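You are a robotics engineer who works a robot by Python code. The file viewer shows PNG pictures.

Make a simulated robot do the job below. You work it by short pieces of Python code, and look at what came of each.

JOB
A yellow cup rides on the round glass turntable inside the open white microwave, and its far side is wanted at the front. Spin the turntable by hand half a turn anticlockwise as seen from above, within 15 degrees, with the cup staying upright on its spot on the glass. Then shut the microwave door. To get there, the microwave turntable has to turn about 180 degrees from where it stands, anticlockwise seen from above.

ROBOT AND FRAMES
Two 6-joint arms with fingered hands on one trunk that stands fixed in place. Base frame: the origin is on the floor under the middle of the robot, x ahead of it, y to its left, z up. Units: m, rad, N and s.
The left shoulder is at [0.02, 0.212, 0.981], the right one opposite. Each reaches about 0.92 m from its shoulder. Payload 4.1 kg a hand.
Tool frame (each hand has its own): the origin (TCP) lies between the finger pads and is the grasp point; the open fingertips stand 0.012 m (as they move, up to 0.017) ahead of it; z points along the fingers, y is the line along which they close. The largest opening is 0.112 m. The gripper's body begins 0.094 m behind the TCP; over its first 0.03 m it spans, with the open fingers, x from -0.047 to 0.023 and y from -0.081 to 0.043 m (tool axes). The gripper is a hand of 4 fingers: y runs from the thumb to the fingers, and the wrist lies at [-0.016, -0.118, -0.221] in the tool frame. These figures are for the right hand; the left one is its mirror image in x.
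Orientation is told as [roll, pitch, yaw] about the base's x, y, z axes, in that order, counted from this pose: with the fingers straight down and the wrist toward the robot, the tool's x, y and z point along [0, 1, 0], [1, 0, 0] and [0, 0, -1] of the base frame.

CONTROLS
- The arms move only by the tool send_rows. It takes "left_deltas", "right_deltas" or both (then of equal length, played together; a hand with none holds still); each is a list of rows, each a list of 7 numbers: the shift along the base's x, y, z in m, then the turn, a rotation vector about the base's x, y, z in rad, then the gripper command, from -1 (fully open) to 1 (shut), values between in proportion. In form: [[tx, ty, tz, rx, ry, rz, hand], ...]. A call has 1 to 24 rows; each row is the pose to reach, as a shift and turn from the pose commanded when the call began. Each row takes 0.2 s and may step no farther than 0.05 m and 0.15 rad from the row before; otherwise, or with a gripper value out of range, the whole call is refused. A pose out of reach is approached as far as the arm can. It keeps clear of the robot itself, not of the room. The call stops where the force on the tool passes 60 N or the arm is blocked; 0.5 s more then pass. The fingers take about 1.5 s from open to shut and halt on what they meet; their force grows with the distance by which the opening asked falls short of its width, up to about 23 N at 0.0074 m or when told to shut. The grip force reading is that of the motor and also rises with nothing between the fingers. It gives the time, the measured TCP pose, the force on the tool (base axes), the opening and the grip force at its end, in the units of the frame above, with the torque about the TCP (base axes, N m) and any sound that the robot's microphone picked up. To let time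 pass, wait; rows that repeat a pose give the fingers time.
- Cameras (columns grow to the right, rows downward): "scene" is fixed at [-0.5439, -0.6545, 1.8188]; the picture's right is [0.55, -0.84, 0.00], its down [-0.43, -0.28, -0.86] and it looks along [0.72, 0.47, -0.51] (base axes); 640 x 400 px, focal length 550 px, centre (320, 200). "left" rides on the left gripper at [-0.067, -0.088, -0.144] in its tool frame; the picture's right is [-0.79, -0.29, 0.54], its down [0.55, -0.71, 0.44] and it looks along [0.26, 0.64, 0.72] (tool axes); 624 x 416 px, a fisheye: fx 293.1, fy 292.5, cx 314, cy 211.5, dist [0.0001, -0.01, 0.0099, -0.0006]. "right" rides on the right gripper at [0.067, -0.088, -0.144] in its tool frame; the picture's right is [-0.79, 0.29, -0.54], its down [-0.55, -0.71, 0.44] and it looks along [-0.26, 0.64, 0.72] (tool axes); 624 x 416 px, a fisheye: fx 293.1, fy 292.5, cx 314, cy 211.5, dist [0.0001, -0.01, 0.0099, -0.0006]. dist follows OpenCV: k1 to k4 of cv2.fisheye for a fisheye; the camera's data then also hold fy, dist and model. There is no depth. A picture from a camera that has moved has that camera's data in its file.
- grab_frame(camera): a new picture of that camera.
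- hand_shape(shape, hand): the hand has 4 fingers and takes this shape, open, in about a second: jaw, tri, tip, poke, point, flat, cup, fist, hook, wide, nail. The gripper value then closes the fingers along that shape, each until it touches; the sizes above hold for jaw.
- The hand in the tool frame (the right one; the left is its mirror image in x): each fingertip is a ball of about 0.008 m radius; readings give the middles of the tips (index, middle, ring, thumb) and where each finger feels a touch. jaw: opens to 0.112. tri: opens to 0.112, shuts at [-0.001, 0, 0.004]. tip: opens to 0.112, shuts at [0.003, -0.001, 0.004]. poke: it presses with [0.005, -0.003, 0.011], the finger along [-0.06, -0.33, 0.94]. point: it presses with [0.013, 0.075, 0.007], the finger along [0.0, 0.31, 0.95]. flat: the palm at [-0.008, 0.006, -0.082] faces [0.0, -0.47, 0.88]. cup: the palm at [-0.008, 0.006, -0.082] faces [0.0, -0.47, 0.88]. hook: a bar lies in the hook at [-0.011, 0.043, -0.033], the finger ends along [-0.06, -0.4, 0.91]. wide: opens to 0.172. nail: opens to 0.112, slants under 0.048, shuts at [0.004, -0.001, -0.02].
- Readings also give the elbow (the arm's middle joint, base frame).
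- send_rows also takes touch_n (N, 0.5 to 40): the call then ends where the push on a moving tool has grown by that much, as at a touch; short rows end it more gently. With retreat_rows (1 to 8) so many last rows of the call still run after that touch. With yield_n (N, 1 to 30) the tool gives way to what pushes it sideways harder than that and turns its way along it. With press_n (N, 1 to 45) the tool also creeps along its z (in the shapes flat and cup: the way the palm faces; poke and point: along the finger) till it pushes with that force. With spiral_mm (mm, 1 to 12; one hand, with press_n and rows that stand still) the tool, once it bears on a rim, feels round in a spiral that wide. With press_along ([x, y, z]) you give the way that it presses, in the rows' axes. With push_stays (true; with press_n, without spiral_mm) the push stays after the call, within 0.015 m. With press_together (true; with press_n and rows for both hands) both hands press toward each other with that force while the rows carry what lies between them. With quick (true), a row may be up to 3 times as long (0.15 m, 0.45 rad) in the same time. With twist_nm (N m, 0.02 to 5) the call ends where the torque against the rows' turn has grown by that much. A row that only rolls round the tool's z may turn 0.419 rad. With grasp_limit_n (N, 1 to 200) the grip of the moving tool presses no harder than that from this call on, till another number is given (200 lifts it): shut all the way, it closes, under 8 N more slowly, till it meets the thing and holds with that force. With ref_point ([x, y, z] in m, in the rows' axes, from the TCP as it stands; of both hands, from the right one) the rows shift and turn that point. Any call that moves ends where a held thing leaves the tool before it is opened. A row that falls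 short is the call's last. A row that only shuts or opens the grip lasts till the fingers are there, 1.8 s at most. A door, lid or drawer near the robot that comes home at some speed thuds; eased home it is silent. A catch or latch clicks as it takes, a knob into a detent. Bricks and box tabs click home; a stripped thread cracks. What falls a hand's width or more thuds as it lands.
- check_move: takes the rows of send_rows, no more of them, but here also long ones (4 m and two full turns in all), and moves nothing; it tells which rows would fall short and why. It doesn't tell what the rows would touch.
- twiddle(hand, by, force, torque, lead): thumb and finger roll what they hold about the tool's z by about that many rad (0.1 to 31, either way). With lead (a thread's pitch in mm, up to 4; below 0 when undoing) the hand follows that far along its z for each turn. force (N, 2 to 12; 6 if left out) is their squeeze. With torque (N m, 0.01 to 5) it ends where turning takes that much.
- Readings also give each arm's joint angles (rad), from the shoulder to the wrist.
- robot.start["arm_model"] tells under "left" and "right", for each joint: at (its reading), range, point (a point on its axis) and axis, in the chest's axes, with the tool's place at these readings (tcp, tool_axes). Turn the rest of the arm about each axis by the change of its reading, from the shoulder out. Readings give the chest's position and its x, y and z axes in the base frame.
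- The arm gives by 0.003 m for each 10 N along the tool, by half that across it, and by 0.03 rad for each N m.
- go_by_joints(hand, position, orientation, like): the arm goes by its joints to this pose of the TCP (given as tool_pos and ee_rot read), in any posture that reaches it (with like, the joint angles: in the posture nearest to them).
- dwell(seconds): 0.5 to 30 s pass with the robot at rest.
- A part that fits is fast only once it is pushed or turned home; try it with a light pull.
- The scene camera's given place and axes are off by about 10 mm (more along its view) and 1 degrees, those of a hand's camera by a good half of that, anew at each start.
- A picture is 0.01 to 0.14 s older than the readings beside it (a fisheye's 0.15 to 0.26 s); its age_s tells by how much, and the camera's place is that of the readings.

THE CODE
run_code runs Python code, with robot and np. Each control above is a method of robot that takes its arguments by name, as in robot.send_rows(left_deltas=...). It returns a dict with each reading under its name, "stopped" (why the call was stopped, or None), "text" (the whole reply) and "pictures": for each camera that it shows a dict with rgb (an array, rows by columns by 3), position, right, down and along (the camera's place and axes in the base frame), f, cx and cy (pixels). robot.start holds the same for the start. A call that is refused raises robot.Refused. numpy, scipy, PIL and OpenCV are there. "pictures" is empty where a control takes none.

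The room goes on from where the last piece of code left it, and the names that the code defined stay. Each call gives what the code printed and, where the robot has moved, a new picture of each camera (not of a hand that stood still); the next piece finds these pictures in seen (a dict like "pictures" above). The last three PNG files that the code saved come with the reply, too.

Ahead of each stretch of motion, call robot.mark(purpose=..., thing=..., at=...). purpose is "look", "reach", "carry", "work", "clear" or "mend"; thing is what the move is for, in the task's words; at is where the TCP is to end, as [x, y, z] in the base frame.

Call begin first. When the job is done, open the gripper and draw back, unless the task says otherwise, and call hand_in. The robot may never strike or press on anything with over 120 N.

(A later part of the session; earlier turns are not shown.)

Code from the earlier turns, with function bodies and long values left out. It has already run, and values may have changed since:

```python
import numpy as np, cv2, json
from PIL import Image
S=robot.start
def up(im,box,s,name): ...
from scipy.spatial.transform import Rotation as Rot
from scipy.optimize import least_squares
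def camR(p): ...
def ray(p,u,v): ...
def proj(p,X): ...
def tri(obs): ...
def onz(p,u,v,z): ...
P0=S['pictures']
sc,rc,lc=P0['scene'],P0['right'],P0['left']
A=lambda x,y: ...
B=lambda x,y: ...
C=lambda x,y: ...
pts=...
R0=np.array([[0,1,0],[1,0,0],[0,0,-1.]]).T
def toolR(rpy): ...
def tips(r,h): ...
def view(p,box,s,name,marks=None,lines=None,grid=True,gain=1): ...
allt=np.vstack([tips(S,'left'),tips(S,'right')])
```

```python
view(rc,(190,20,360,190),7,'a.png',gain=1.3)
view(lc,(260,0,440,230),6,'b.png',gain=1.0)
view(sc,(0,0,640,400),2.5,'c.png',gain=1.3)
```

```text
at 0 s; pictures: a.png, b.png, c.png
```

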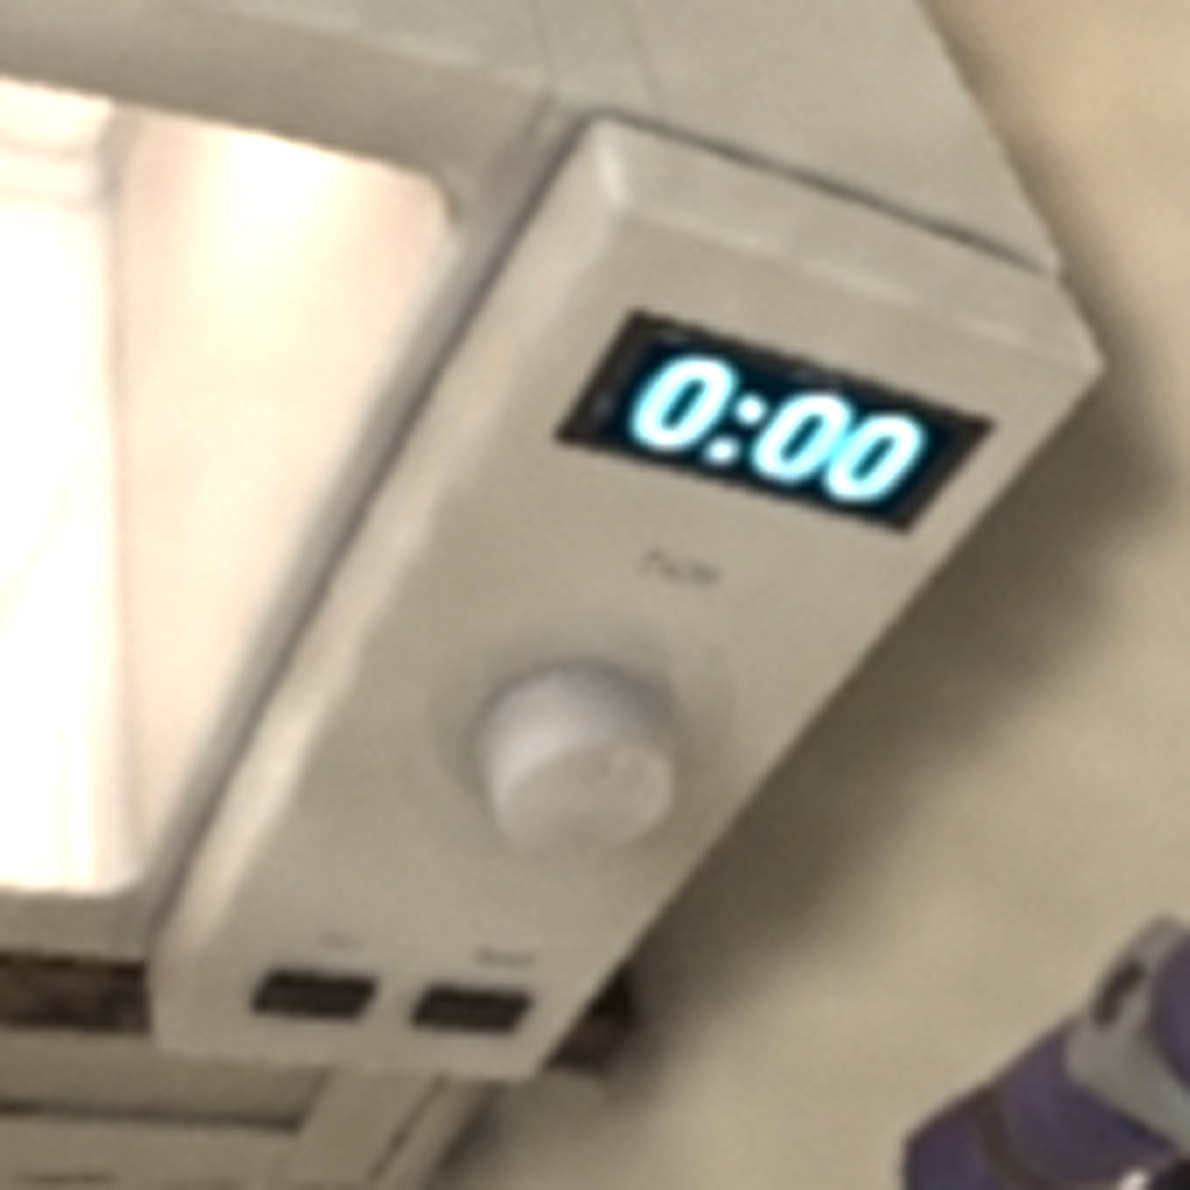

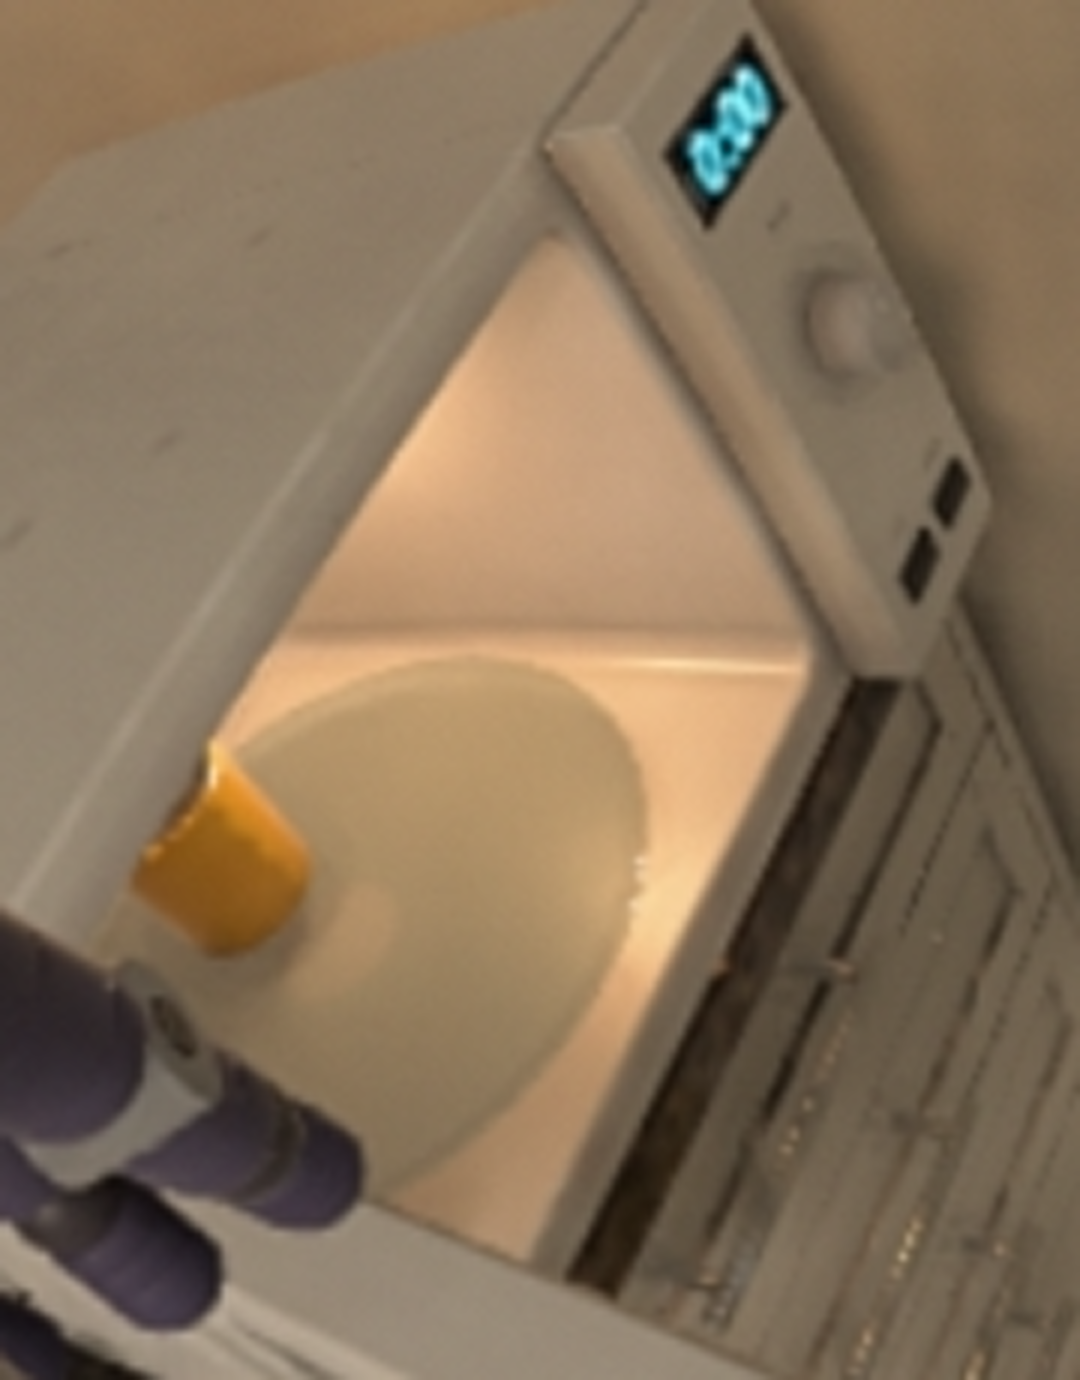

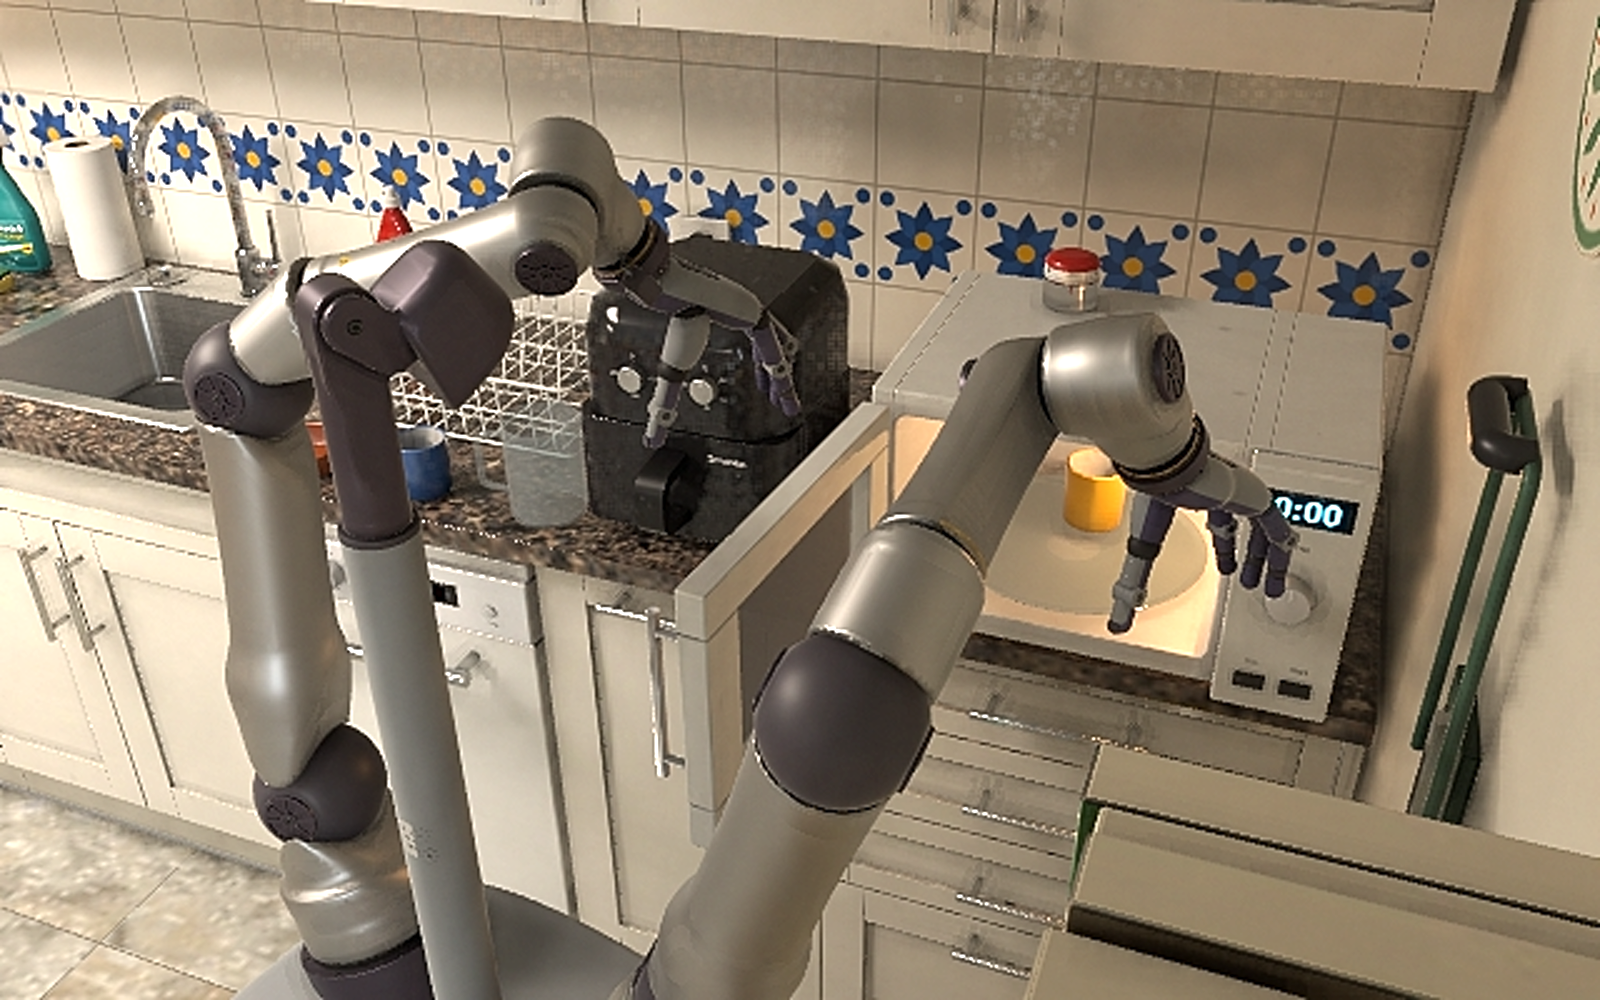

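```python
def Z(x0,y0,s): return lambda x,y:((x+.5)/s-.5+x0,(y+.5)/s-.5+y0)
sa=Z(470,160,9); sb=Z(250,140,6); ra=Z(0,0,6); rb=Z(190,20,7); la=Z(260,0,6)
s5=Z(240,110,5); r4=Z(240,140,4); l3=Z(220,0,3)
FR={'s0':('scene',sc),'r0':('right',rc),'l0':('left',lc)}
def corr(p,d):
    R=camR(p); q=dict(p); R2=R@Rot.from_rotvec(d[3:]).as_matrix()
    q['position']=p['position']+R@d[:3]; q['right'],q['down'],q['along']=R2.T; return q
G0=dict(psi=0.17,uP=0.55,uB=0.575,dL=-0.51,dR=-0.59,dT=1.18,dB=1.146,b1=-0.53,b2=-0.575,bz=0.964,pL=-0.5,pR=-0.61,zB=0.925,zT=1.2,
 oL=-0.12,oR=-0.48,oF=0.955,oC=1.17,tu=0.75,tv=-0.31,tR=0.16,tz=0.975,hz=0.965,cu=0.81,cv=-0.31,cr=0.033,cz=1.05,mL=-0.09,uK=0.95,
 hx=0.6,hy=0.0,da=3.35,dl=0.42,dth=0.028,dzT=1.195,dzB=0.93,hl=0.39,ho=0.07,hzT=1.15,hzB=0.97,hr=0.03)
def M(g,u,v,z):
    c,s=np.cos(g['psi']),np.sin(g['psi']); return np.array([c*u-s*v,s*u+c*v,z])
def D(g,l,o,z):
    c,s=np.cos(g['da']),np.sin(g['da']); return np.array([g['hx']+c*l+s*o,g['hy']+s*l-c*o,z])
PT=[] # (fn, frame, uv, sigma)
def addp(fn,*obs,sig=0.7):
    for f,uv in obs: PT.append((fn,f,uv,sig))
addp(lambda g:M(g,g['uP'],g['dL'],g['dT']),('r0',rb(636,308)),('l0',la(665,155)))
addp(lambda g:M(g,g['uP'],g['dR'],g['dT']),('r0',rb(997,423)),('l0',la(748,35)),('s0',sa(665,373)))
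addp(lambda g:M(g,g['uP'],g['dR'],g['dB']),('r0',rb(908,536)),('l0',la(788,105)),('s0',sa(640,488)))
addp(lambda g:M(g,g['uP'],g['dL'],g['dB']),('r0',rb(554,438)),('l0',la(708,230)))
addp(lambda g:M(g,g['uP']-.002,g['b1'],g['bz']),('r0',rb(314,995)),('l0',la(919,565)),('s0',sa(265,1008)))
addp(lambda g:M(g,g['uP']-.002,g['b2'],g['bz']),('r0',rb(472,1009)),('l0',la(952,492)),('s0',sa(431,1044)))
addp(lambda g:M(g,g['uP'],g['pL'],g['zB']),('r0',rb(165,1055)),('l0',la(915,680)),('s0',sa(128,1075)),sig=1.2)
addp(lambda g:M(g,g['uP'],g['pR'],g['zB']),('r0',rb(532,1080)),('l0',la(993,508)),('s0',sa(537,1163)),sig=1)
addp(lambda g:M(g,g['uP'],g['pR'],g['zT']),('r0',rb(1106,365)),sig=1.2)
addp(lambda g:M(g,g['uB'],g['pR'],g['zT']),('r0',rb(1058,272)),('s0',sa(742,248)),sig=1.2)
addp(lambda g:M(g,g['uB'],g['pL'],g['zT']),('r0',rb(592,114)),('s0',sa(285,178)),('l0',la(545,142)),sig=1.2)
addp(lambda g:M(g,g['uB'],g['mL'],g['zT']),('s0',sb(597,92)),sig=1.2)
addp(lambda g:M(g,g['uK'],g['mL'],g['zT']),('s0',A(541,114)),sig=1.2)
addp(lambda g:M(g,g['uK'],g['pR'],g['zT']),('s0',A(1220,201)),('l0',C(303,80)),sig=1.2)
addp(lambda g:M(g,g['tu'],g['tv'],g['hz']),('r0',ra(770,468)),('s0',A(720,552)),('l0',la(335,942)),sig=1.5)
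# door
addp(lambda g:D(g,g['dl'],0,g['dzT']),('s0',sb(191,593)),('l0',C(1182,930)))
addp(lambda g:D(g,g['dl'],g['dth'],g['dzT']),('s0',sb(122,578)),('l0',C(1138,1030)))
addp(lambda g:D(g,0,0,g['dzT']),('s0',sb(632,136)))
addp(lambda g:D(g,0,g['dth'],g['dzT']),('s0',sb(572,125)))
addp(lambda g:D(g,g['dl'],g['dth'],g['dzB']),('s0',sb(160,1186)))
addp(lambda g:D(g,g['hl'],g['ho'],g['hzT']),('s0',sb(66,625)),('l0',C(968,1118)))
addp(lambda g:D(g,g['hl'],g['ho'],g['hzB']),('s0',sb(92,1020)))
tl,tr=tips(S,'left'),tips(S,'right')
K=lambda X:(lambda g:X)
addp(K(tl[0]),('s0',s5(384,260)),sig=1);addp(K(tl[3]),('s0',s5(112,322)),sig=1.2)
addp(K(tr[0]),('s0',sa(188,595)));addp(K(tr[1]),('s0',sa(270,645)));addp(K(tr[2]),('s0',sa(360,677)));addp(K(tr[3]),('s0',s5(1042,690)),sig=1.2)
addp(K(tr[0]),('r0',r4(349,192)),('l0',l3(733,7)),sig=1.5);addp(K(tr[1]),('r0',r4(441,256)),sig=1.5);addp(K(tr[3]),('r0',r4(165,875)),sig=4);addp(K(tr[3]),('l0',l3(945,74)),sig=1.5)
addp(K(tl[0]),('l0',l3(274,586)),sig=1.5);addp(K(tl[1]),('l0',l3(203,637)),sig=1.5);addp(K(tl[3]),('l0',l3(435,1122)),sig=4)
CV=[] # curves: (fn -> polyline, frame, [uv], sigma)
def circ(c,r,n=120):
    a=np.linspace(0,2*np.pi,n+1); return np.array(c)+r*np.stack([np.cos(a),np.sin(a),0*a],1)
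def seg(a,b,n=30): return np.linspace(a,b,n)
def addc(fn,f,uvs,sig=0.7): CV.append((fn,f,np.array(uvs),sig))
rim=lambda g:circ(M(g,g['tu'],g['tv'],g['tz']),g['tR'])
addc(rim,'r0',[ra(*q) for q in [(336,500),(370,392),(450,305),(560,240),(700,205),(1000,258),(1100,325),(1170,415),(1191,490),(1170,578),(1100,665),(1000,728),(870,768),(740,780),(600,764),(480,718),(385,640),(347,570)]])
addc(rim,'l0',[la(*q) for q in [(260,740),(360,680),(470,655),(560,675),(625,735),(648,820),(635,920),(590,1010),(510,1105),(410,1185)]])
addc(rim,'s0',[s5(*q) for q in [(790,637),(860,660),(950,674),(1000,675),(1120,657),(1180,620),(1214,560),(1195,500),(1165,475)]])
addc(lambda g:seg(M(g,g['uB'],0,g['oF']),M(g,g['uB'],-.6,g['oF'])),'r0',[ra(*q) for q in [(220,836),(500,838),(800,850),(1000,864),(1200,884)]],1)
addc(lambda g:seg(M(g,g['uB'],0,g['oF']),M(g,g['uB'],-.6,g['oF'])),'l0',[la(*q) for q in [(795,700),(690,920),(600,1100),(530,1250)]],1)
addc(lambda g:seg(M(g,g['uB'],0,g['oF']),M(g,g['uB'],-.6,g['oF'])),'s0',[s5(*q) for q in [(780,683),(1000,727),(1190,763)]],1)
top=lambda g:seg(M(g,g['uB'],0,g['oC']),M(g,g['uB'],-.6,g['oC']))
addc(top,'r0',[ra(*q) for q in [(320,96),(600,113),(1000,162),(1250,208),(1420,248)]]+[rb(400,170)])
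addc(top,'l0',[la(*q) for q in [(520,262),(400,445),(290,620),(130,880)]])
addc(top,'s0',[sb(690,160),sb(760,169),s5(960,328)])
addc(lambda g:seg(M(g,g['uB'],g['oL'],.9),M(g,g['uB'],g['oL'],1.2)),'s0',[sb(648,200),sb(647,340)])
addc(lambda g:seg(M(g,g['uB'],g['oL'],.9),M(g,g['uB'],g['oL'],1.2)),'r0',[ra(80,540),ra(135,760)],2)
addc(lambda g:seg(M(g,g['uB'],g['oR'],.9),M(g,g['uB'],g['oR'],1.2)),'r0',[rb(440,270),rb(290,550),rb(160,825)],1.5)
addc(lambda g:seg(M(g,g['uB'],g['oR'],.9),M(g,g['uB'],g['oR'],1.2)),'s0',[sa(160,660),sa(112,890)],1)
addc(lambda g:seg(M(g,g['uB'],0,g['zB']),M(g,g['uB'],-.6,g['zB'])),'r0',[ra(140,886),ra(600,903),ra(1240,945)],1)
addc(lambda g:seg(M(g,g['uB'],0,g['zB']),M(g,g['uB'],-.6,g['zB'])),'l0',[la(848,685),la(705,975),la(568,1270)],1)
addc(lambda g:seg(D(g,-.05,0,g['dzT']),D(g,.45,0,g['dzT'])),'l0',[C(460,604),C(700,705),C(950,812),C(1100,888)])
addc(lambda g:circ(M(g,g['cu'],g['cv'],g['cz']),g['cr']),'r0',[ra(*q) for q in [(757,190),(790,222),(860,238),(930,225),(971,185),(790,140)]],1)
addc(lambda g:circ(M(g,g['cu'],g['cv'],g['cz']),g['cr']),'s0',[s5(*q) for q in [(932,372),(950,396),(985,406),(1020,402),(960,352)]],1)
def pdist(q,uv):
    a=q[:-1]; d=q[1:]-a; L=(d**2).sum(1)+1e-12
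    t=np.clip(((uv[:,None]-a)*d).sum(2)/L,0,1); e=uv[:,None]-(a+t[...,None]*d)
    n=np.linalg.norm(e,axis=2); i=n.argmin(1); j=np.arange(len(uv))
    return n[j,i]*np.sign(d[i,0]*e[j,i,1]-d[i,1]*e[j,i,0])
CN=['scene','right','left']
def fit(G0,cd0=None,extra=None):
    keys=list(G0)
    def un(x): return {c:x[6*i:6*i+6] for i,c in enumerate(CN)},dict(zip(keys,x[18:]))
    def res(x):
        cd,g=un(x); cams={f:corr(p,cd[c]) for f,(c,p) in FR.items()}; r=[]
        for fn,f,uv,s in PT: r+=list((proj(cams[f],fn(g))[0]-uv)/s)
        for fn,f,uv,s in CV: r+=list(pdist(proj(cams[f],fn(g)),uv)/s)
        for c in CN:
            k=1 if c=='scene' else .55
            r+=list(cd[c]/(k*np.array([.007,.007,.012,.012,.012,.012])))
        r+=[(g[k]-G0[k])/0.3 for k in keys]
        if extra: r+=list(extra(g))
        return np.array(r)
    x0=np.r_[np.zeros(18) if cd0 is None else np.concatenate([cd0[c] for c in CN]),[G0[k] for k in keys]]
    o=least_squares(res,x0,loss='soft_l1',f_scale=2,x_scale=0.01)
    cd,g=un(o.x); sd=np.sqrt(np.diag(np.linalg.inv(o.jac.T@o.jac)))
    print('rms',np.sqrt(np.mean(o.fun**2)))
    for c in CN: print(c,cd[c].round(4))
    print({k:(round(g[k],4),round(s,4)) for k,s in zip(keys,sd[18:])})
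    return cd,g
cd,g=fit(G0)
print('centre',M(g,g['tu'],g['tv'],g['tz']),'cup',M(g,g['cu'],g['cv'],g['cz']))
def model(g):
    L=[rim(g),circ(M(g,g['cu'],g['cv'],g['cz']),g['cr'])]
    def loop(P): return np.vstack([seg(P[i],P[(i+1)%len(P)],12) for i in range(len(P))])
    L.append(loop([M(g,g['uB'],v,z) for v,z in [(g['oL'],g['oF']),(g['oR'],g['oF']),(g['oR'],g['oC']),(g['oL'],g['oC'])]]))
    L.append(loop([M(g,g['uP'],v,z) for v,z in [(g['pL'],g['zB']),(g['pR'],g['zB']),(g['pR'],g['zT']),(g['pL'],g['zT'])]]))
    for o in (0,g['dth']): L.append(loop([D(g,l,o,z) for l,z in [(0,g['dzB']),(g['dl'],g['dzB']),(g['dl'],g['dzT']),(0,g['dzT'])]]))
    L.append(seg(D(g,g['hl'],g['ho'],g['hzT']),D(g,g['hl'],g['ho'],g['hzB'])))
    return L
view(corr(sc,cd['scene']),(250,80,600,360),4,'a.png',allt,model(g),gain=1.2)
view(corr(rc,cd['right']),(0,0,360,260),4,'b.png',allt,model(g))
view(corr(lc,cd['left']),(170,0,590,400),3,'c.png',allt,model(g))
```

```text
rms 0.5353828857857794
scene [ 0.0023 -0.0036  0.0281  0.0006  0.0065  0.0086]
right [-0.0009  0.0047 -0.0055 -0.0048 -0.009   0.0065]
left [-0.0032 -0.0021  0.0029 -0.0059 -0.0047  0.0055]
{'psi': (np.float64(0.2063), np.float64(0.0047)), 'uP': (np.float64(0.5322), np.float64(0.0031)), 'uB': (np.float64(0.5632), np.float64(0.0029)), 'dL': (np.float64(-0.5317), np.float64(0.0025)), 'dR': (np.float64(-0.614), np.float64(0.0027)), 'dT': (np.float64(1.1747), np.float64(0.0015)), 'dB': (np.float64(1.1414), np.float64(0.0016)), 'b1': (np.float64(-0.5507), np.float64(0.0028)), 'b2': (np.float64(-0.5949), np.float64(0.003)), 'bz': (np.float64(0.9586), np.float64(0.0022)), 'pL': (np.float64(-0.5182), np.float64(0.0029)), 'pR': (np.float64(-0.6271), np.float64(0.0032)), 'zB': (np.float64(0.9238), np.float64(0.0025)), 'zT': (np.float64(1.1959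), np.float64(0.0016)), 'oL': (np.float64(-0.1681), np.float64(0.0032)), 'oR': (np.float64(-0.5062), np.float64(0.0029)), 'oF': (np.float64(0.9495), np.float64(0.0026)), 'oC': (np.float64(1.1727), np.float64(0.0015)), 'tu': (np.float64(0.7241), np.float64(0.004)), 'tv': (np.float64(-0.3377), np.float64(0.0032)), 'tR': (np.float64(0.1485), np.float64(0.0011)), 'tz': (np.float64(0.9638), np.float64(0.0026)), 'hz': (np.float64(0.9533), np.float64(0.0038)), 'cu': (np.float64(0.7514), np.float64(0.0285)), 'cv': (np.float64(-0.35), np.float64(0.0037)), 'cr': (np.float64(0.0345), np.float64(0.0022)), 'cz': (np.float64(1.0513), np.float64(0.0164)), 'mL': (np.float64(-0.1428), np.float64(0.0042)), 'uK': (np.float64(0.9118), np.float64(0.0064)), 'hx': (np.float64(0.5513), np.float64(0.0032)), 'hy': (np.float64(-0.0572), np.float64(0.0014)), 'da': (np.float64(3.255), np.float64(0.0043)), 'dl': (np.float64(0.3688), np.float64(0.0032)), 'dth': (np.float64(0.0262), np.float64(0.0006)), 'dzT': (np.float64(1.1962), np.float64(0.0015)), 'dzB': (np.float64(0.9226), np.float64(0.0029)), 'hl': (np.float64(0.3438), np.float64(0.0031)), 'ho': (np.float64(0.0653), np.float64(0.0008)), 'hzT': (np.float64(1.1486), np.float64(0.0024)), 'hzB': (np.float64(0.9686), np.float64(0.0029)), 'hr': (np.float64(0.03), np.float64(0.3))}
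centre [ 0.77795326 -0.18224168  0.96380688] cup [ 0.80713512 -0.18861353  1.05129407]
at 0 s; pictures: a.png, b.png, c.png
```

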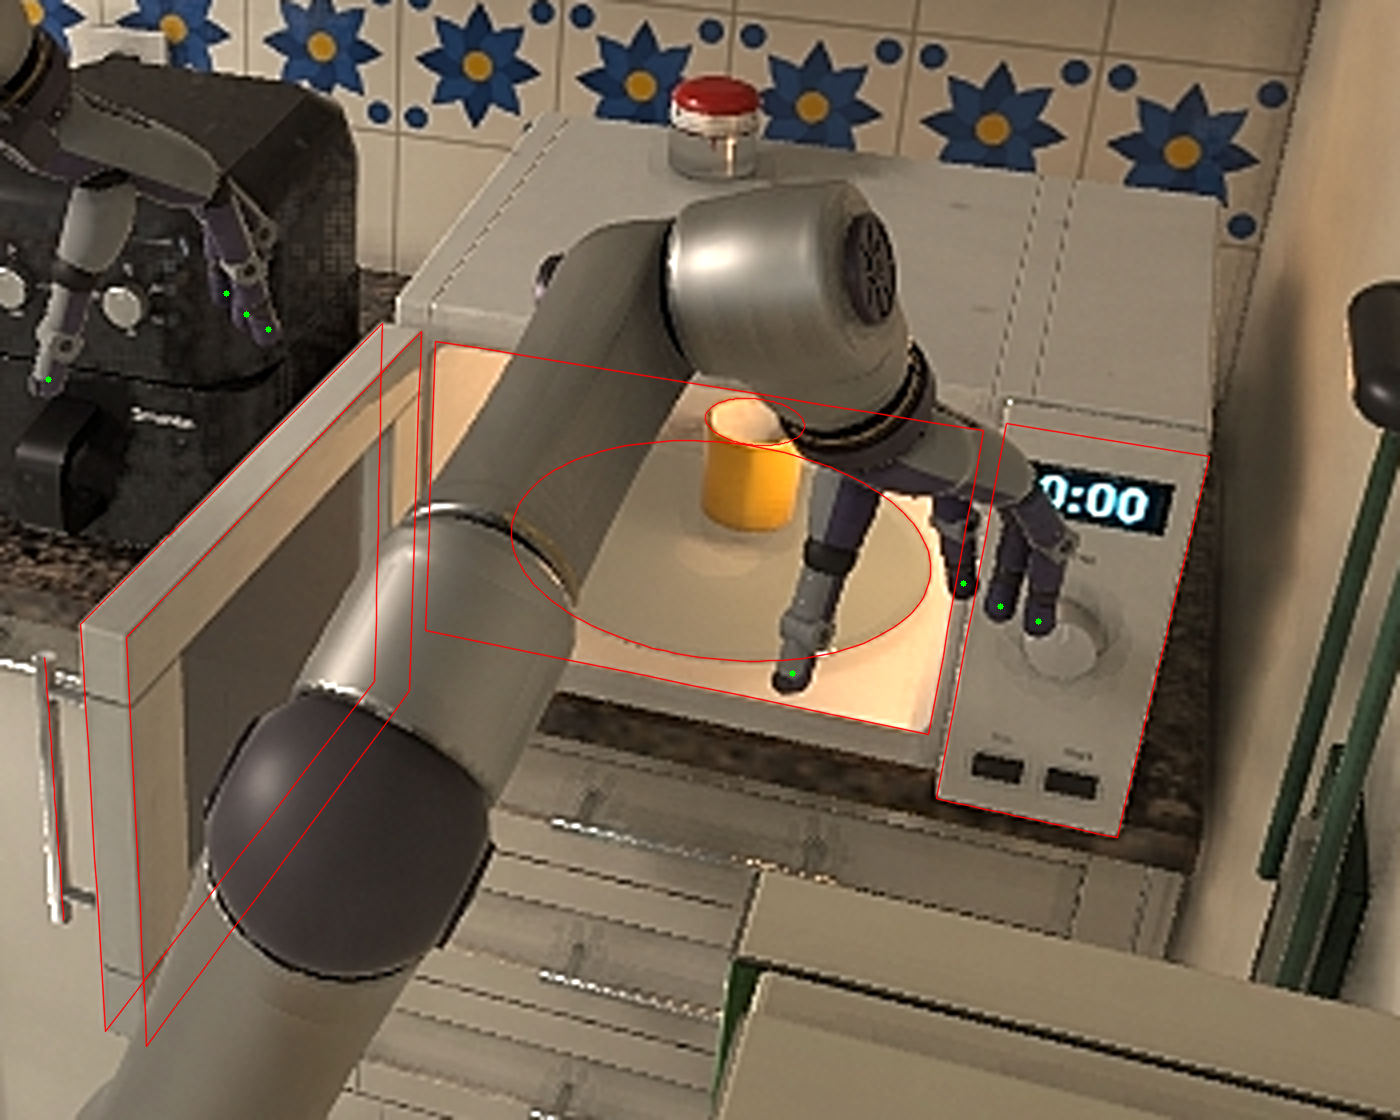

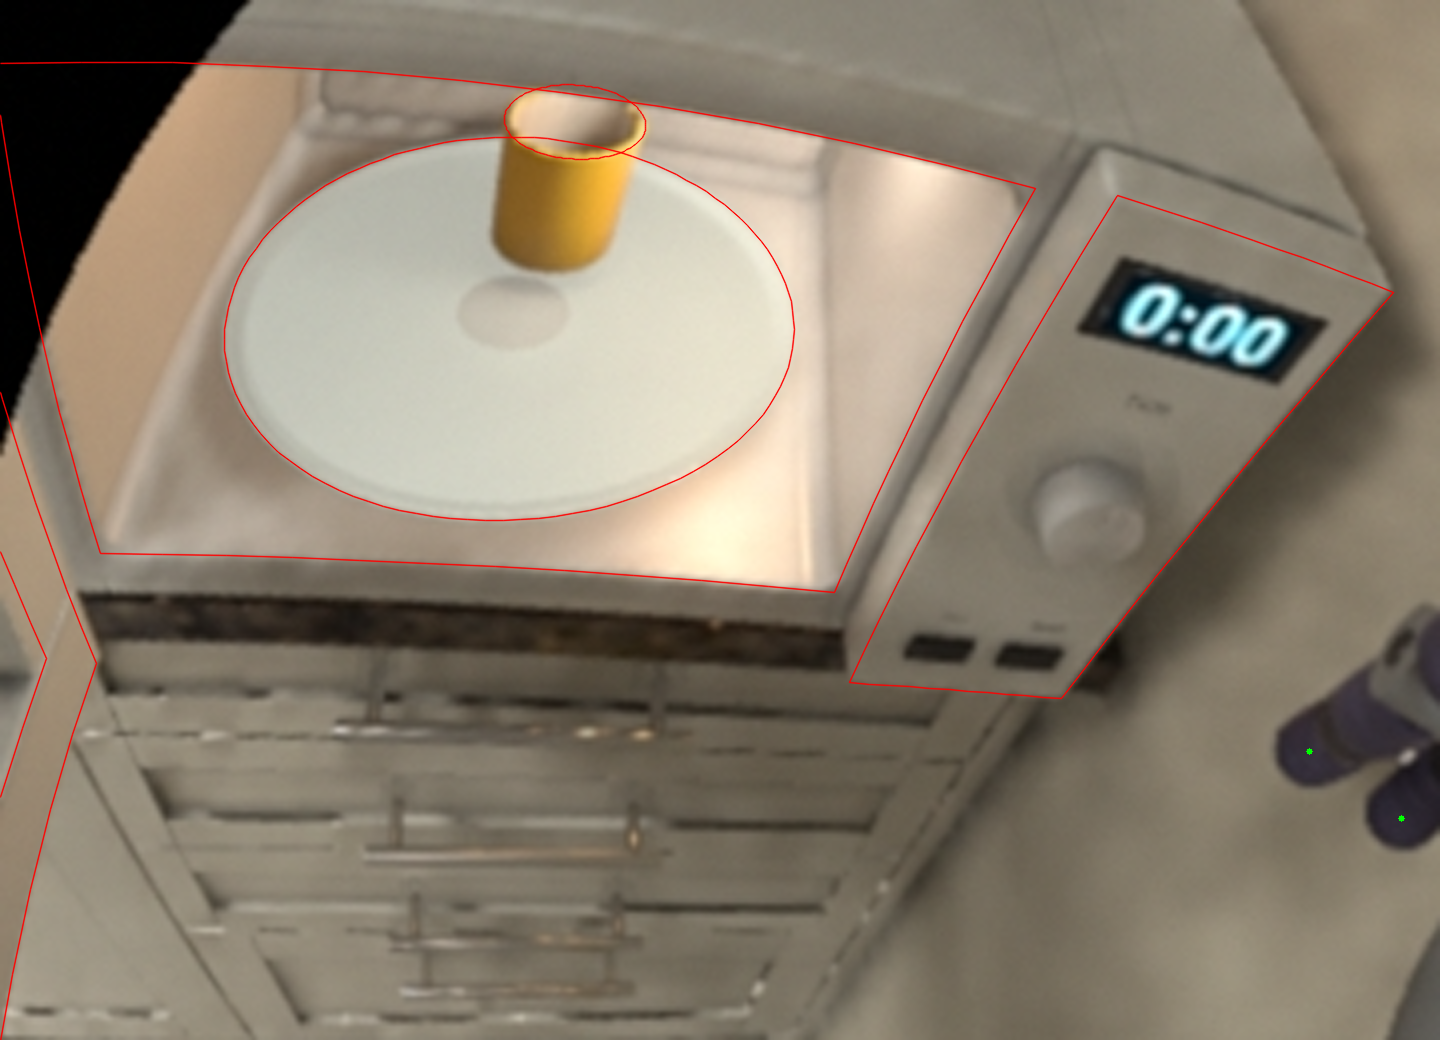

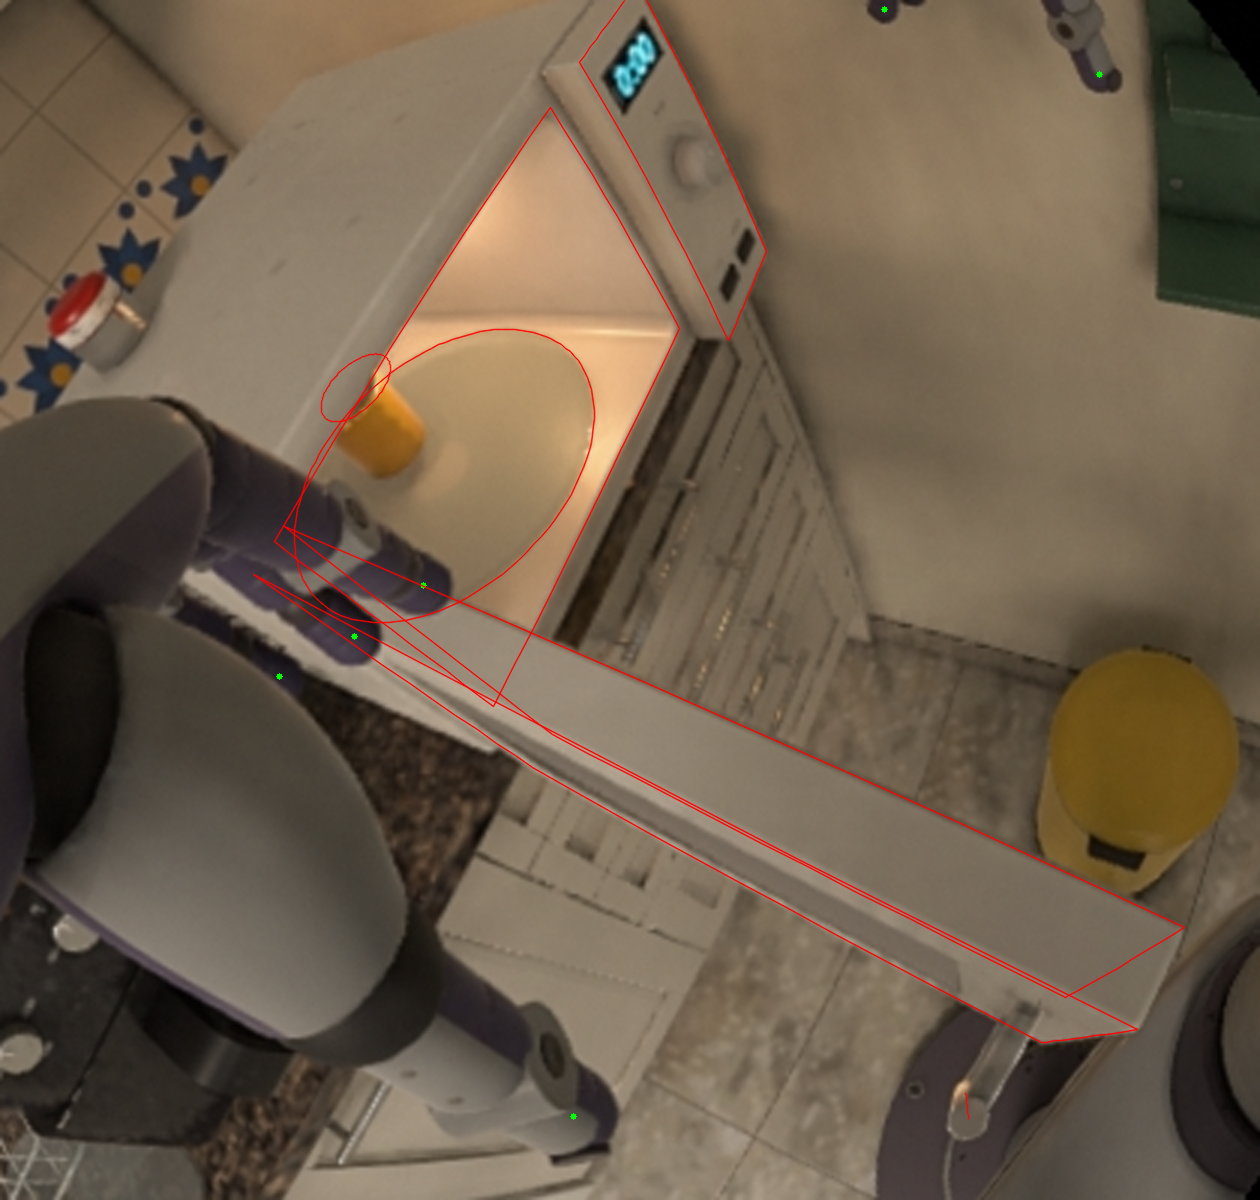

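```python
def cam(p,c): return corr(p,cd[c])
def yellow(im):
    f=im.astype(float); return (f[...,0]-f[...,2])/(f[...,0]+20)
def cup_sil(p,c,r,z0,h,rb_=None):
    P=np.vstack([circ([c[0],c[1],z0],r-0.004,48),circ([c[0],c[1],z0+.005],r,48),circ([c[0],c[1],z0+h],r,48)])
    q=proj(p,P).astype(np.float32); H=cv2.convexHull(q)[:,0]; return np.vstack([H,H[:1]]).astype(float)
cupobs={'r0':[ra(*q) for q in [(752,230),(745,290),(738,345),(752,380),(790,402),(835,409),(880,400),(912,372),(930,320),(950,260),(970,190),(760,175),(790,138)]],
 'l0':[la(*q) for q in [(240,765),(285,822),(311,862),(300,900),(262,938),(222,957),(180,930),(135,890)]],
 's0':[s5(*q) for q in [(931,400),(928,450),(929,487),(950,506),(990,514),(1030,505),(1048,482),(1053,440),(938,360),(975,347)]]}
def rs(x):
    return np.concatenate([pdist(cup_sil(cam(FR[f][1],FR[f][0]),x[:2],x[2],x[3],x[4]),np.array(o)) for f,o in cupobs.items()]+[[(x[3]-0.960)/0.002]])
o=least_squares(rs,[0.84,-0.19,.035,.96,.075],x_scale=.01,diff_step=1e-4); print(o.x,np.round(o.fun,1))
CUP0=o.x.copy(); Cc=M(g,g['tu'],g['tv'],0)
d=CUP0[:2]-Cc[:2]; print('cup r',np.hypot(*d),'angle',np.degrees(np.arctan2(d[1],d[0])),'psi',np.degrees(g['psi']))
AM=S['arm_model']; CH=np.array(S['chest position'])
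def fk(h,q):
    m=AM[h]; T=np.eye(4); Ts=[]; pts=[]
    for i in range(7):
        p=np.array(m['point'][i]); a=np.array(m['axis'][i])
        pts.append(T[:3,:3]@p+T[:3,3]+CH)
        if np.linalg.norm(a)>0:
            R=Rot.from_rotvec(a/np.linalg.norm(a)*(q[i]-m['at'][i])).as_matrix(); E=np.eye(4); E[:3,:3]=R; E[:3,3]=p-R@p; T=T@E
        Ts.append(T.copy())
    return T[:3,:3]@np.array(m['tcp'])+T[:3,3]+CH, T[:3,:3]@np.array(m['tool_axes']).T, np.array(pts), Ts
def ik(h,p,R,q0):
    idx=[0,1,3,4,5,6]; rg=np.array(AM[h]['range'])[idx]
    def full(x): q=np.zeros(7); q[idx]=x; return q
    def r(x):
        a,b,_,_=fk(h,full(x)); return np.r_[a-p,.3*Rot.from_matrix(b@R.T).as_rotvec()]
    o=least_squares(r,np.clip(np.array(q0)[idx],rg[:,0]+1e-4,rg[:,1]-1e-4),bounds=(rg[:,0],rg[:,1])); return full(o.x),np.linalg.norm(o.fun)
def toM(X):
    X=np.atleast_2d(X); c,s=np.cos(g['psi']),np.sin(g['psi']); return np.stack([c*X[:,0]+s*X[:,1],-s*X[:,0]+c*X[:,1],X[:,2]],1)
TIP=np.array([0.013,0.075,0.007])
def tt(a,r,z): # a: angle from the front, positive = anticlockwise (to the right)
    return M(g,g['tu']-r*np.cos(a),g['tv']-r*np.sin(a),z)
q=S['right_joint angles']
for a,dy in [(-45,.15),(0,-.05),(45,-.25)]:
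    R=toolR([0,0,g['psi']+dy]); p=tt(np.radians(a),.12,.96)-R@TIP
    q,e=ik('right',p,R,q); P=fk('right',q)[2]
    print(a,p.round(3),q.round(2),round(e,4)); print(toM(P[3:]).round(3),'cam',toM(p+R@[.067,-.088,-.144]).round(3))
print('door',toM(np.array([D(g,0,0,1.196),D(g,g['dl'],0,1.196),D(g,0,g['dth'],1.196)])).round(3))
print('left tips',toM(tl).round(3))
```

```text
[ 0.83355803 -0.18249662  0.03475031  0.96112048  0.07705069] [-0.4  0.1  0.4 -0.1  0.1 -0.1 -0.2  0.6  0.5 -0.2 -0.6 -0.5  0.2 -0.5
  0.6  0.   0.2  0.4 -0.5  0.7  0.6 -0.6 -0.1  0.   0.   0.4  0.3 -0.4
 -0.3 -0.5  0.   0.6]
cup r 0.05560535439916661 angle -0.2626974049103501 psi 11.821017527926246
-45 [ 0.612 -0.155  0.967] [-0.25  0.54  0.    1.65 -0.53  0.44  0.22] 0.0
[[ 0.175 -0.305  1.284]
 [ 0.27  -0.295  1.271]
 [ 0.453 -0.311  1.188]
 [ 0.494 -0.305  1.132]] cam [[ 0.47  -0.224  1.111]]
0 [ 0.588 -0.231  0.967] [-0.14  0.42  0.    1.83 -0.81  0.38  0.55] 0.0
[[ 0.135 -0.335  1.296]
 [ 0.23  -0.332  1.274]
 [ 0.41  -0.358  1.188]
 [ 0.452 -0.36   1.132]] cam [[ 0.444 -0.276  1.111]]
45 [ 0.637 -0.292  0.967] [-0.06  0.52  0.    1.61 -0.8   0.48  0.61] 0.0
[[ 0.167 -0.347  1.272]
 [ 0.263 -0.356  1.259]
 [ 0.445 -0.403  1.188]
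 [ 0.486 -0.414  1.132]] cam [[ 0.495 -0.33   1.111]]
door [[ 0.528 -0.169  1.196]
 [ 0.161 -0.135  1.196]
 [ 0.53  -0.143  1.196]]
left tips [[ 0.353 -0.136  1.274]
 [ 0.367 -0.118  1.274]
 [ 0.38  -0.1    1.277]
 [ 0.257 -0.05   1.275]]
at 0 s; pictures: none, as the robot has not moved
```

```python
R1=toolR([0,0,g['psi']+.15]); hov=tt(np.radians(-45),.12,.982)
robot.mark(purpose='reach',thing='glass turntable',at=list(hov-R1@TIP))
r=robot.hand_shape(shape='point',hand='right'); print(r['text'])
```

```text
time_s: 1.6
left_tool_pos: [0.3202, -0.0236, 1.2778]
left_ee_rot: [0.0, 0.001, -0.433]
left_contact_force: [0.3, 0.0, 0.5]
left_torque: [0.02, -0.01, 0.02]
left_width: 0.1117
left_grip_force: 0.0
left_shape: jaw
left_fingertips: [[-0.0114, 0.0637, 0.0039], [0.0113, 0.0638, 0.0042], [0.0337, 0.0643, 0.0003], [0.0002, -0.064, 0.0024]]
left_joint angles: [-1.171, 0.195, 0.0, 1.365, -0.553, 1.4, 0.679]
left_elbow: [0.0614, 0.2398, 1.3502]
right_tool_pos: [0.3671, -0.4179, 1.2127]
right_ee_rot: [0.0, 0.0, -0.433]
right_contact_force: [-0.8, -0.6, -0.2]
right_torque: [-0.02, 0.0, 0.0]
right_width: 0.0
right_grip_force: 0.1
right_shape: point
right_fingertips: [[0.0134, 0.0743, -0.0015], [-0.0112, -0.0234, -0.0463], [-0.0274, -0.0261, -0.0476], [0.02, 0.036, -0.0292]]
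right_joint angles: [-0.183, -0.206, 0.0, 1.644, -0.7, 1.211, 0.593]
right_elbow: [-0.0205, -0.3454, 1.328]
chest position: [-0.0007, -0.0001, 0.9812]
chest axes: [[1.0, 0.0, 0.0], [0.0, 1.0, 0.0], [0.0, 0.0, 1.0]]
at 2 s; pictures: scene, right
```

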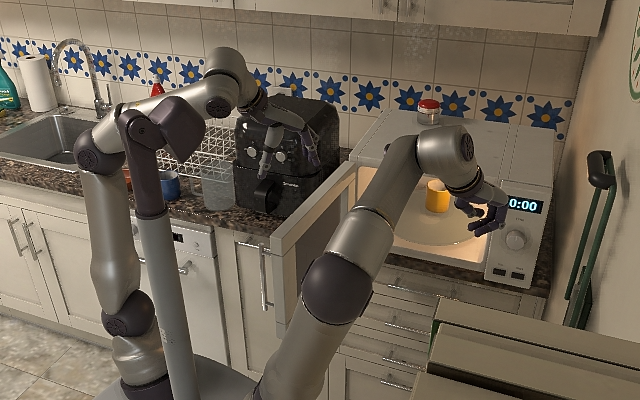

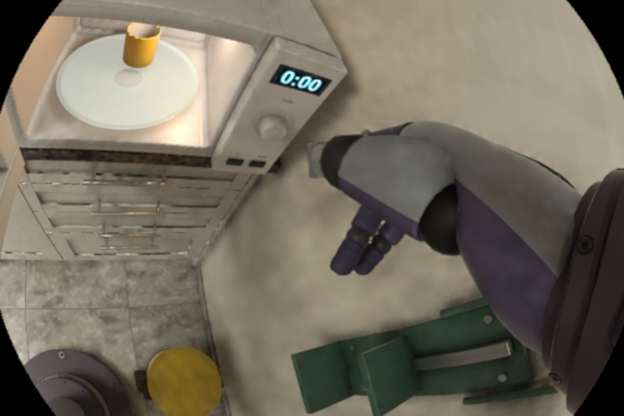

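```python
BALL=np.array([0.0134,0.0743,-0.0015])
def pose(r,h): return np.array(r[h+'_tool_pos']),toolR(r[h+'_ee_rot'])
def mkrows(p0,Rr0,poses,grip):
    gs=np.broadcast_to(grip,(len(poses),))
    rows=[list(p-p0)+list(Rot.from_matrix(R@Rr0.T).as_rotvec())+[float(gg)] for (p,R),gg in zip(poses,gs)]
    a=np.vstack([np.zeros(7),rows]); 
    print('max step',np.linalg.norm(np.diff(a[:,:3],axis=0),axis=1).max().round(4),np.linalg.norm(np.diff(a[:,3:6],axis=0),axis=1).max().round(3),len(rows))
    return [[float(x) for x in w] for w in rows]
def bez(P,t):
    P=np.array(P,float)
    while len(P)>1: P=P[:-1]*(1-t)+P[1:]*t
    return P[0]
ease=lambda t:0.5-0.5*np.cos(np.pi*t)
p0,Rr0=pose(r,'right'); b0=p0+Rr0@BALL
hov=tt(np.radians(-45),.12,.961+.008+.018)
ctrl=[b0,M(g,.40,-.40,1.08),M(g,.50,-.29,1.0),hov]
N=18; poses=[]; q=r['right_joint angles']
for i in range(1,N+1):
    t=ease(i/N); R=toolR([0,0,-0.433+(g['psi']+.15+.433)*t]); b=bez(ctrl,t); poses.append((b-R@BALL,R))
    q,e=ik('right',*poses[-1],q); P=fk('right',q)[2]
    print(i,toM(b)[0].round(3),'wrist',toM(P[5])[0].round(3),'cam',toM(poses[-1][0]+R@[.067,-.088,-.144])[0].round(3),q.round(2))
rows=mkrows(p0,Rr0,poses,-1)
print(robot.check_move(right_deltas=rows)['text'])
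```

```text
1 [ 0.343 -0.515  1.211] wrist [ 0.17  -0.425  1.431] cam [ 0.244 -0.376  1.354] [-0.18 -0.21  0.    1.66 -0.7   1.2   0.6 ]
2 [ 0.347 -0.507  1.202] wrist [ 0.172 -0.421  1.422] cam [ 0.245 -0.37   1.345] [-0.19 -0.21  0.    1.7  -0.7   1.17  0.61]
3 [ 0.354 -0.494  1.188] wrist [ 0.177 -0.413  1.408] cam [ 0.248 -0.36   1.33 ] [-0.2  -0.22  0.    1.77 -0.71  1.12  0.63]
4 [ 0.364 -0.477  1.169] wrist [ 0.184 -0.402  1.389] cam [ 0.253 -0.347  1.312] [-0.21 -0.22  0.    1.85 -0.72  1.05  0.66]
5 [ 0.377 -0.456  1.148] wrist [ 0.193 -0.39   1.367] cam [ 0.26  -0.331  1.29 ] [-0.23 -0.21  0.    1.93 -0.73  0.98  0.69]
6 [ 0.393 -0.432  1.124] wrist [ 0.206 -0.377  1.344] cam [ 0.269 -0.314  1.266] [-0.24 -0.19  0.    2.01 -0.76  0.89  0.72]
7 [ 0.413 -0.406  1.1  ] wrist [ 0.223 -0.363  1.32 ] cam [ 0.282 -0.296  1.242] [-0.25 -0.15  0.    2.08 -0.79  0.79  0.76]
8 [ 0.435 -0.38   1.077] wrist [ 0.243 -0.35   1.296] cam [ 0.297 -0.279  1.219] [-0.26 -0.1   0.    2.13 -0.83  0.7   0.79]
9 [ 0.46  -0.355  1.055] wrist [ 0.266 -0.338  1.275] cam [ 0.316 -0.264  1.198] [-0.26 -0.03  0.    2.15 -0.87  0.61  0.81]
10 [ 0.487 -0.332  1.037] wrist [ 0.292 -0.327  1.256] cam [ 0.337 -0.25   1.179] [-0.26  0.06  0.    2.14 -0.91  0.53  0.82]
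11 [ 0.515 -0.311  1.021] wrist [ 0.32  -0.32   1.241] cam [ 0.359 -0.24   1.164] [-0.26  0.14  0.    2.1  -0.92  0.48  0.79]
12 [ 0.542 -0.293  1.009] wrist [ 0.349 -0.314  1.229] cam [ 0.383 -0.232  1.152] [-0.26  0.23  0.    2.04 -0.89  0.44  0.73]
13 [ 0.568 -0.279  1.   ] wrist [ 0.376 -0.311  1.22 ] cam [ 0.406 -0.227  1.143] [-0.26  0.31  0.    1.95 -0.82  0.42  0.62]
14 [ 0.592 -0.269  0.994] wrist [ 0.402 -0.31   1.214] cam [ 0.427 -0.225  1.137] [-0.27  0.38  0.    1.85 -0.72  0.43  0.48]
15 [ 0.612 -0.261  0.991] wrist [ 0.423 -0.31   1.21 ] cam [ 0.445 -0.224  1.133] [-0.27  0.44  0.    1.76 -0.63  0.45  0.36]
16 [ 0.627 -0.256  0.988] wrist [ 0.44  -0.31   1.208] cam [ 0.459 -0.224  1.131] [-0.27  0.49  0.    1.67 -0.55  0.47  0.26]
17 [ 0.636 -0.254  0.987] wrist [ 0.45  -0.311  1.207] cam [ 0.468 -0.224  1.13 ] [-0.27  0.51  0.    1.62 -0.5   0.49  0.19]
18 [ 0.639 -0.253  0.987] wrist [ 0.453 -0.311  1.207] cam [ 0.471 -0.224  1.13 ] [-0.27  0.52  0.    1.6  -0.49  0.5   0.17]
max step 0.0382 0.069 18
every row is in reach
right fingertips at the last pose, as now bent (base frame): [[0.676, -0.118, 0.988], [0.595, -0.173, 1.032], [0.597, -0.19, 1.034], [0.639, -0.124, 1.015]]
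at 2 s; pictures: scene
```

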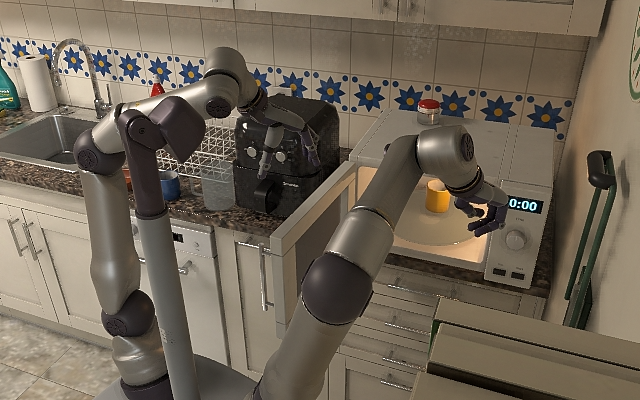

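```python
robot.mark(purpose='reach',thing='glass turntable',at=[float(x) for x in poses[-1][0]])
r=robot.send_rows(right_deltas=rows)
def brief(r,h='right'):
    print('stopped:',r['stopped'])
    print('\n'.join(l for l in r['text'].split('\n') if not l.startswith(('left' if h=='right' else 'right' if h=='left' else '#','chest'))))
brief(r); CMD=poses[-1]
```

```text
stopped: None
time_s: 5.6
right_tool_pos: [0.6118, -0.1561, 0.986]
right_ee_rot: [0.003, 0.003, 0.351]
right_contact_force: [0.9, 0.3, 0.2]
right_torque: [-0.02, 0.04, 0.01]
right_width: 0.0
right_grip_force: 0.1
right_shape: point
right_fingertips: [[0.0134, 0.0716, -0.0015], [-0.0107, -0.0239, -0.0499], [-0.0273, -0.0281, -0.0566], [0.0185, 0.0336, -0.0303]]
right_joint angles: [-0.269, 0.522, 0.0, 1.602, -0.485, 0.503, 0.178]
right_elbow: [0.2296, -0.2606, 1.29]
right joints allow a turn about the tool's z of: [0.0, 0.0]
at 6 s; pictures: scene, right
```

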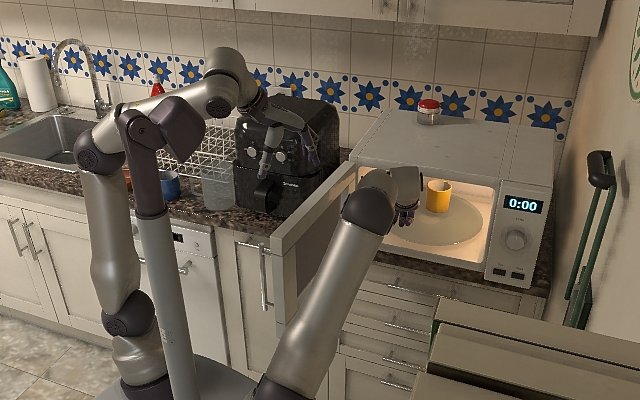

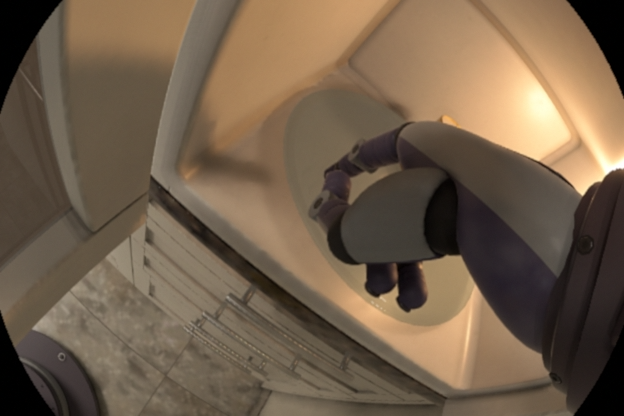

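```python
s1,r1=seen['scene'],seen['right']
tp=tips(r,'right'); print(toM(tp).round(4))
view(cam(r1,'right'),(120,0,560,416),3,'a.png',tp,model(g),gain=1.4)
view(cam(s1,'scene'),(340,150,510,280),8,'b.png',tp,model(g)+[np.c_[circ([*CUP0[:2],CUP0[3]+CUP0[4]],CUP0[2])]])
```

```text
[[ 0.6358 -0.2545  0.9873]
 [ 0.5449 -0.2923  1.0359]
 [ 0.5432 -0.3093  1.0426]
 [ 0.5975 -0.255   1.0163]]
at 6 s; pictures: a.png, b.png
```

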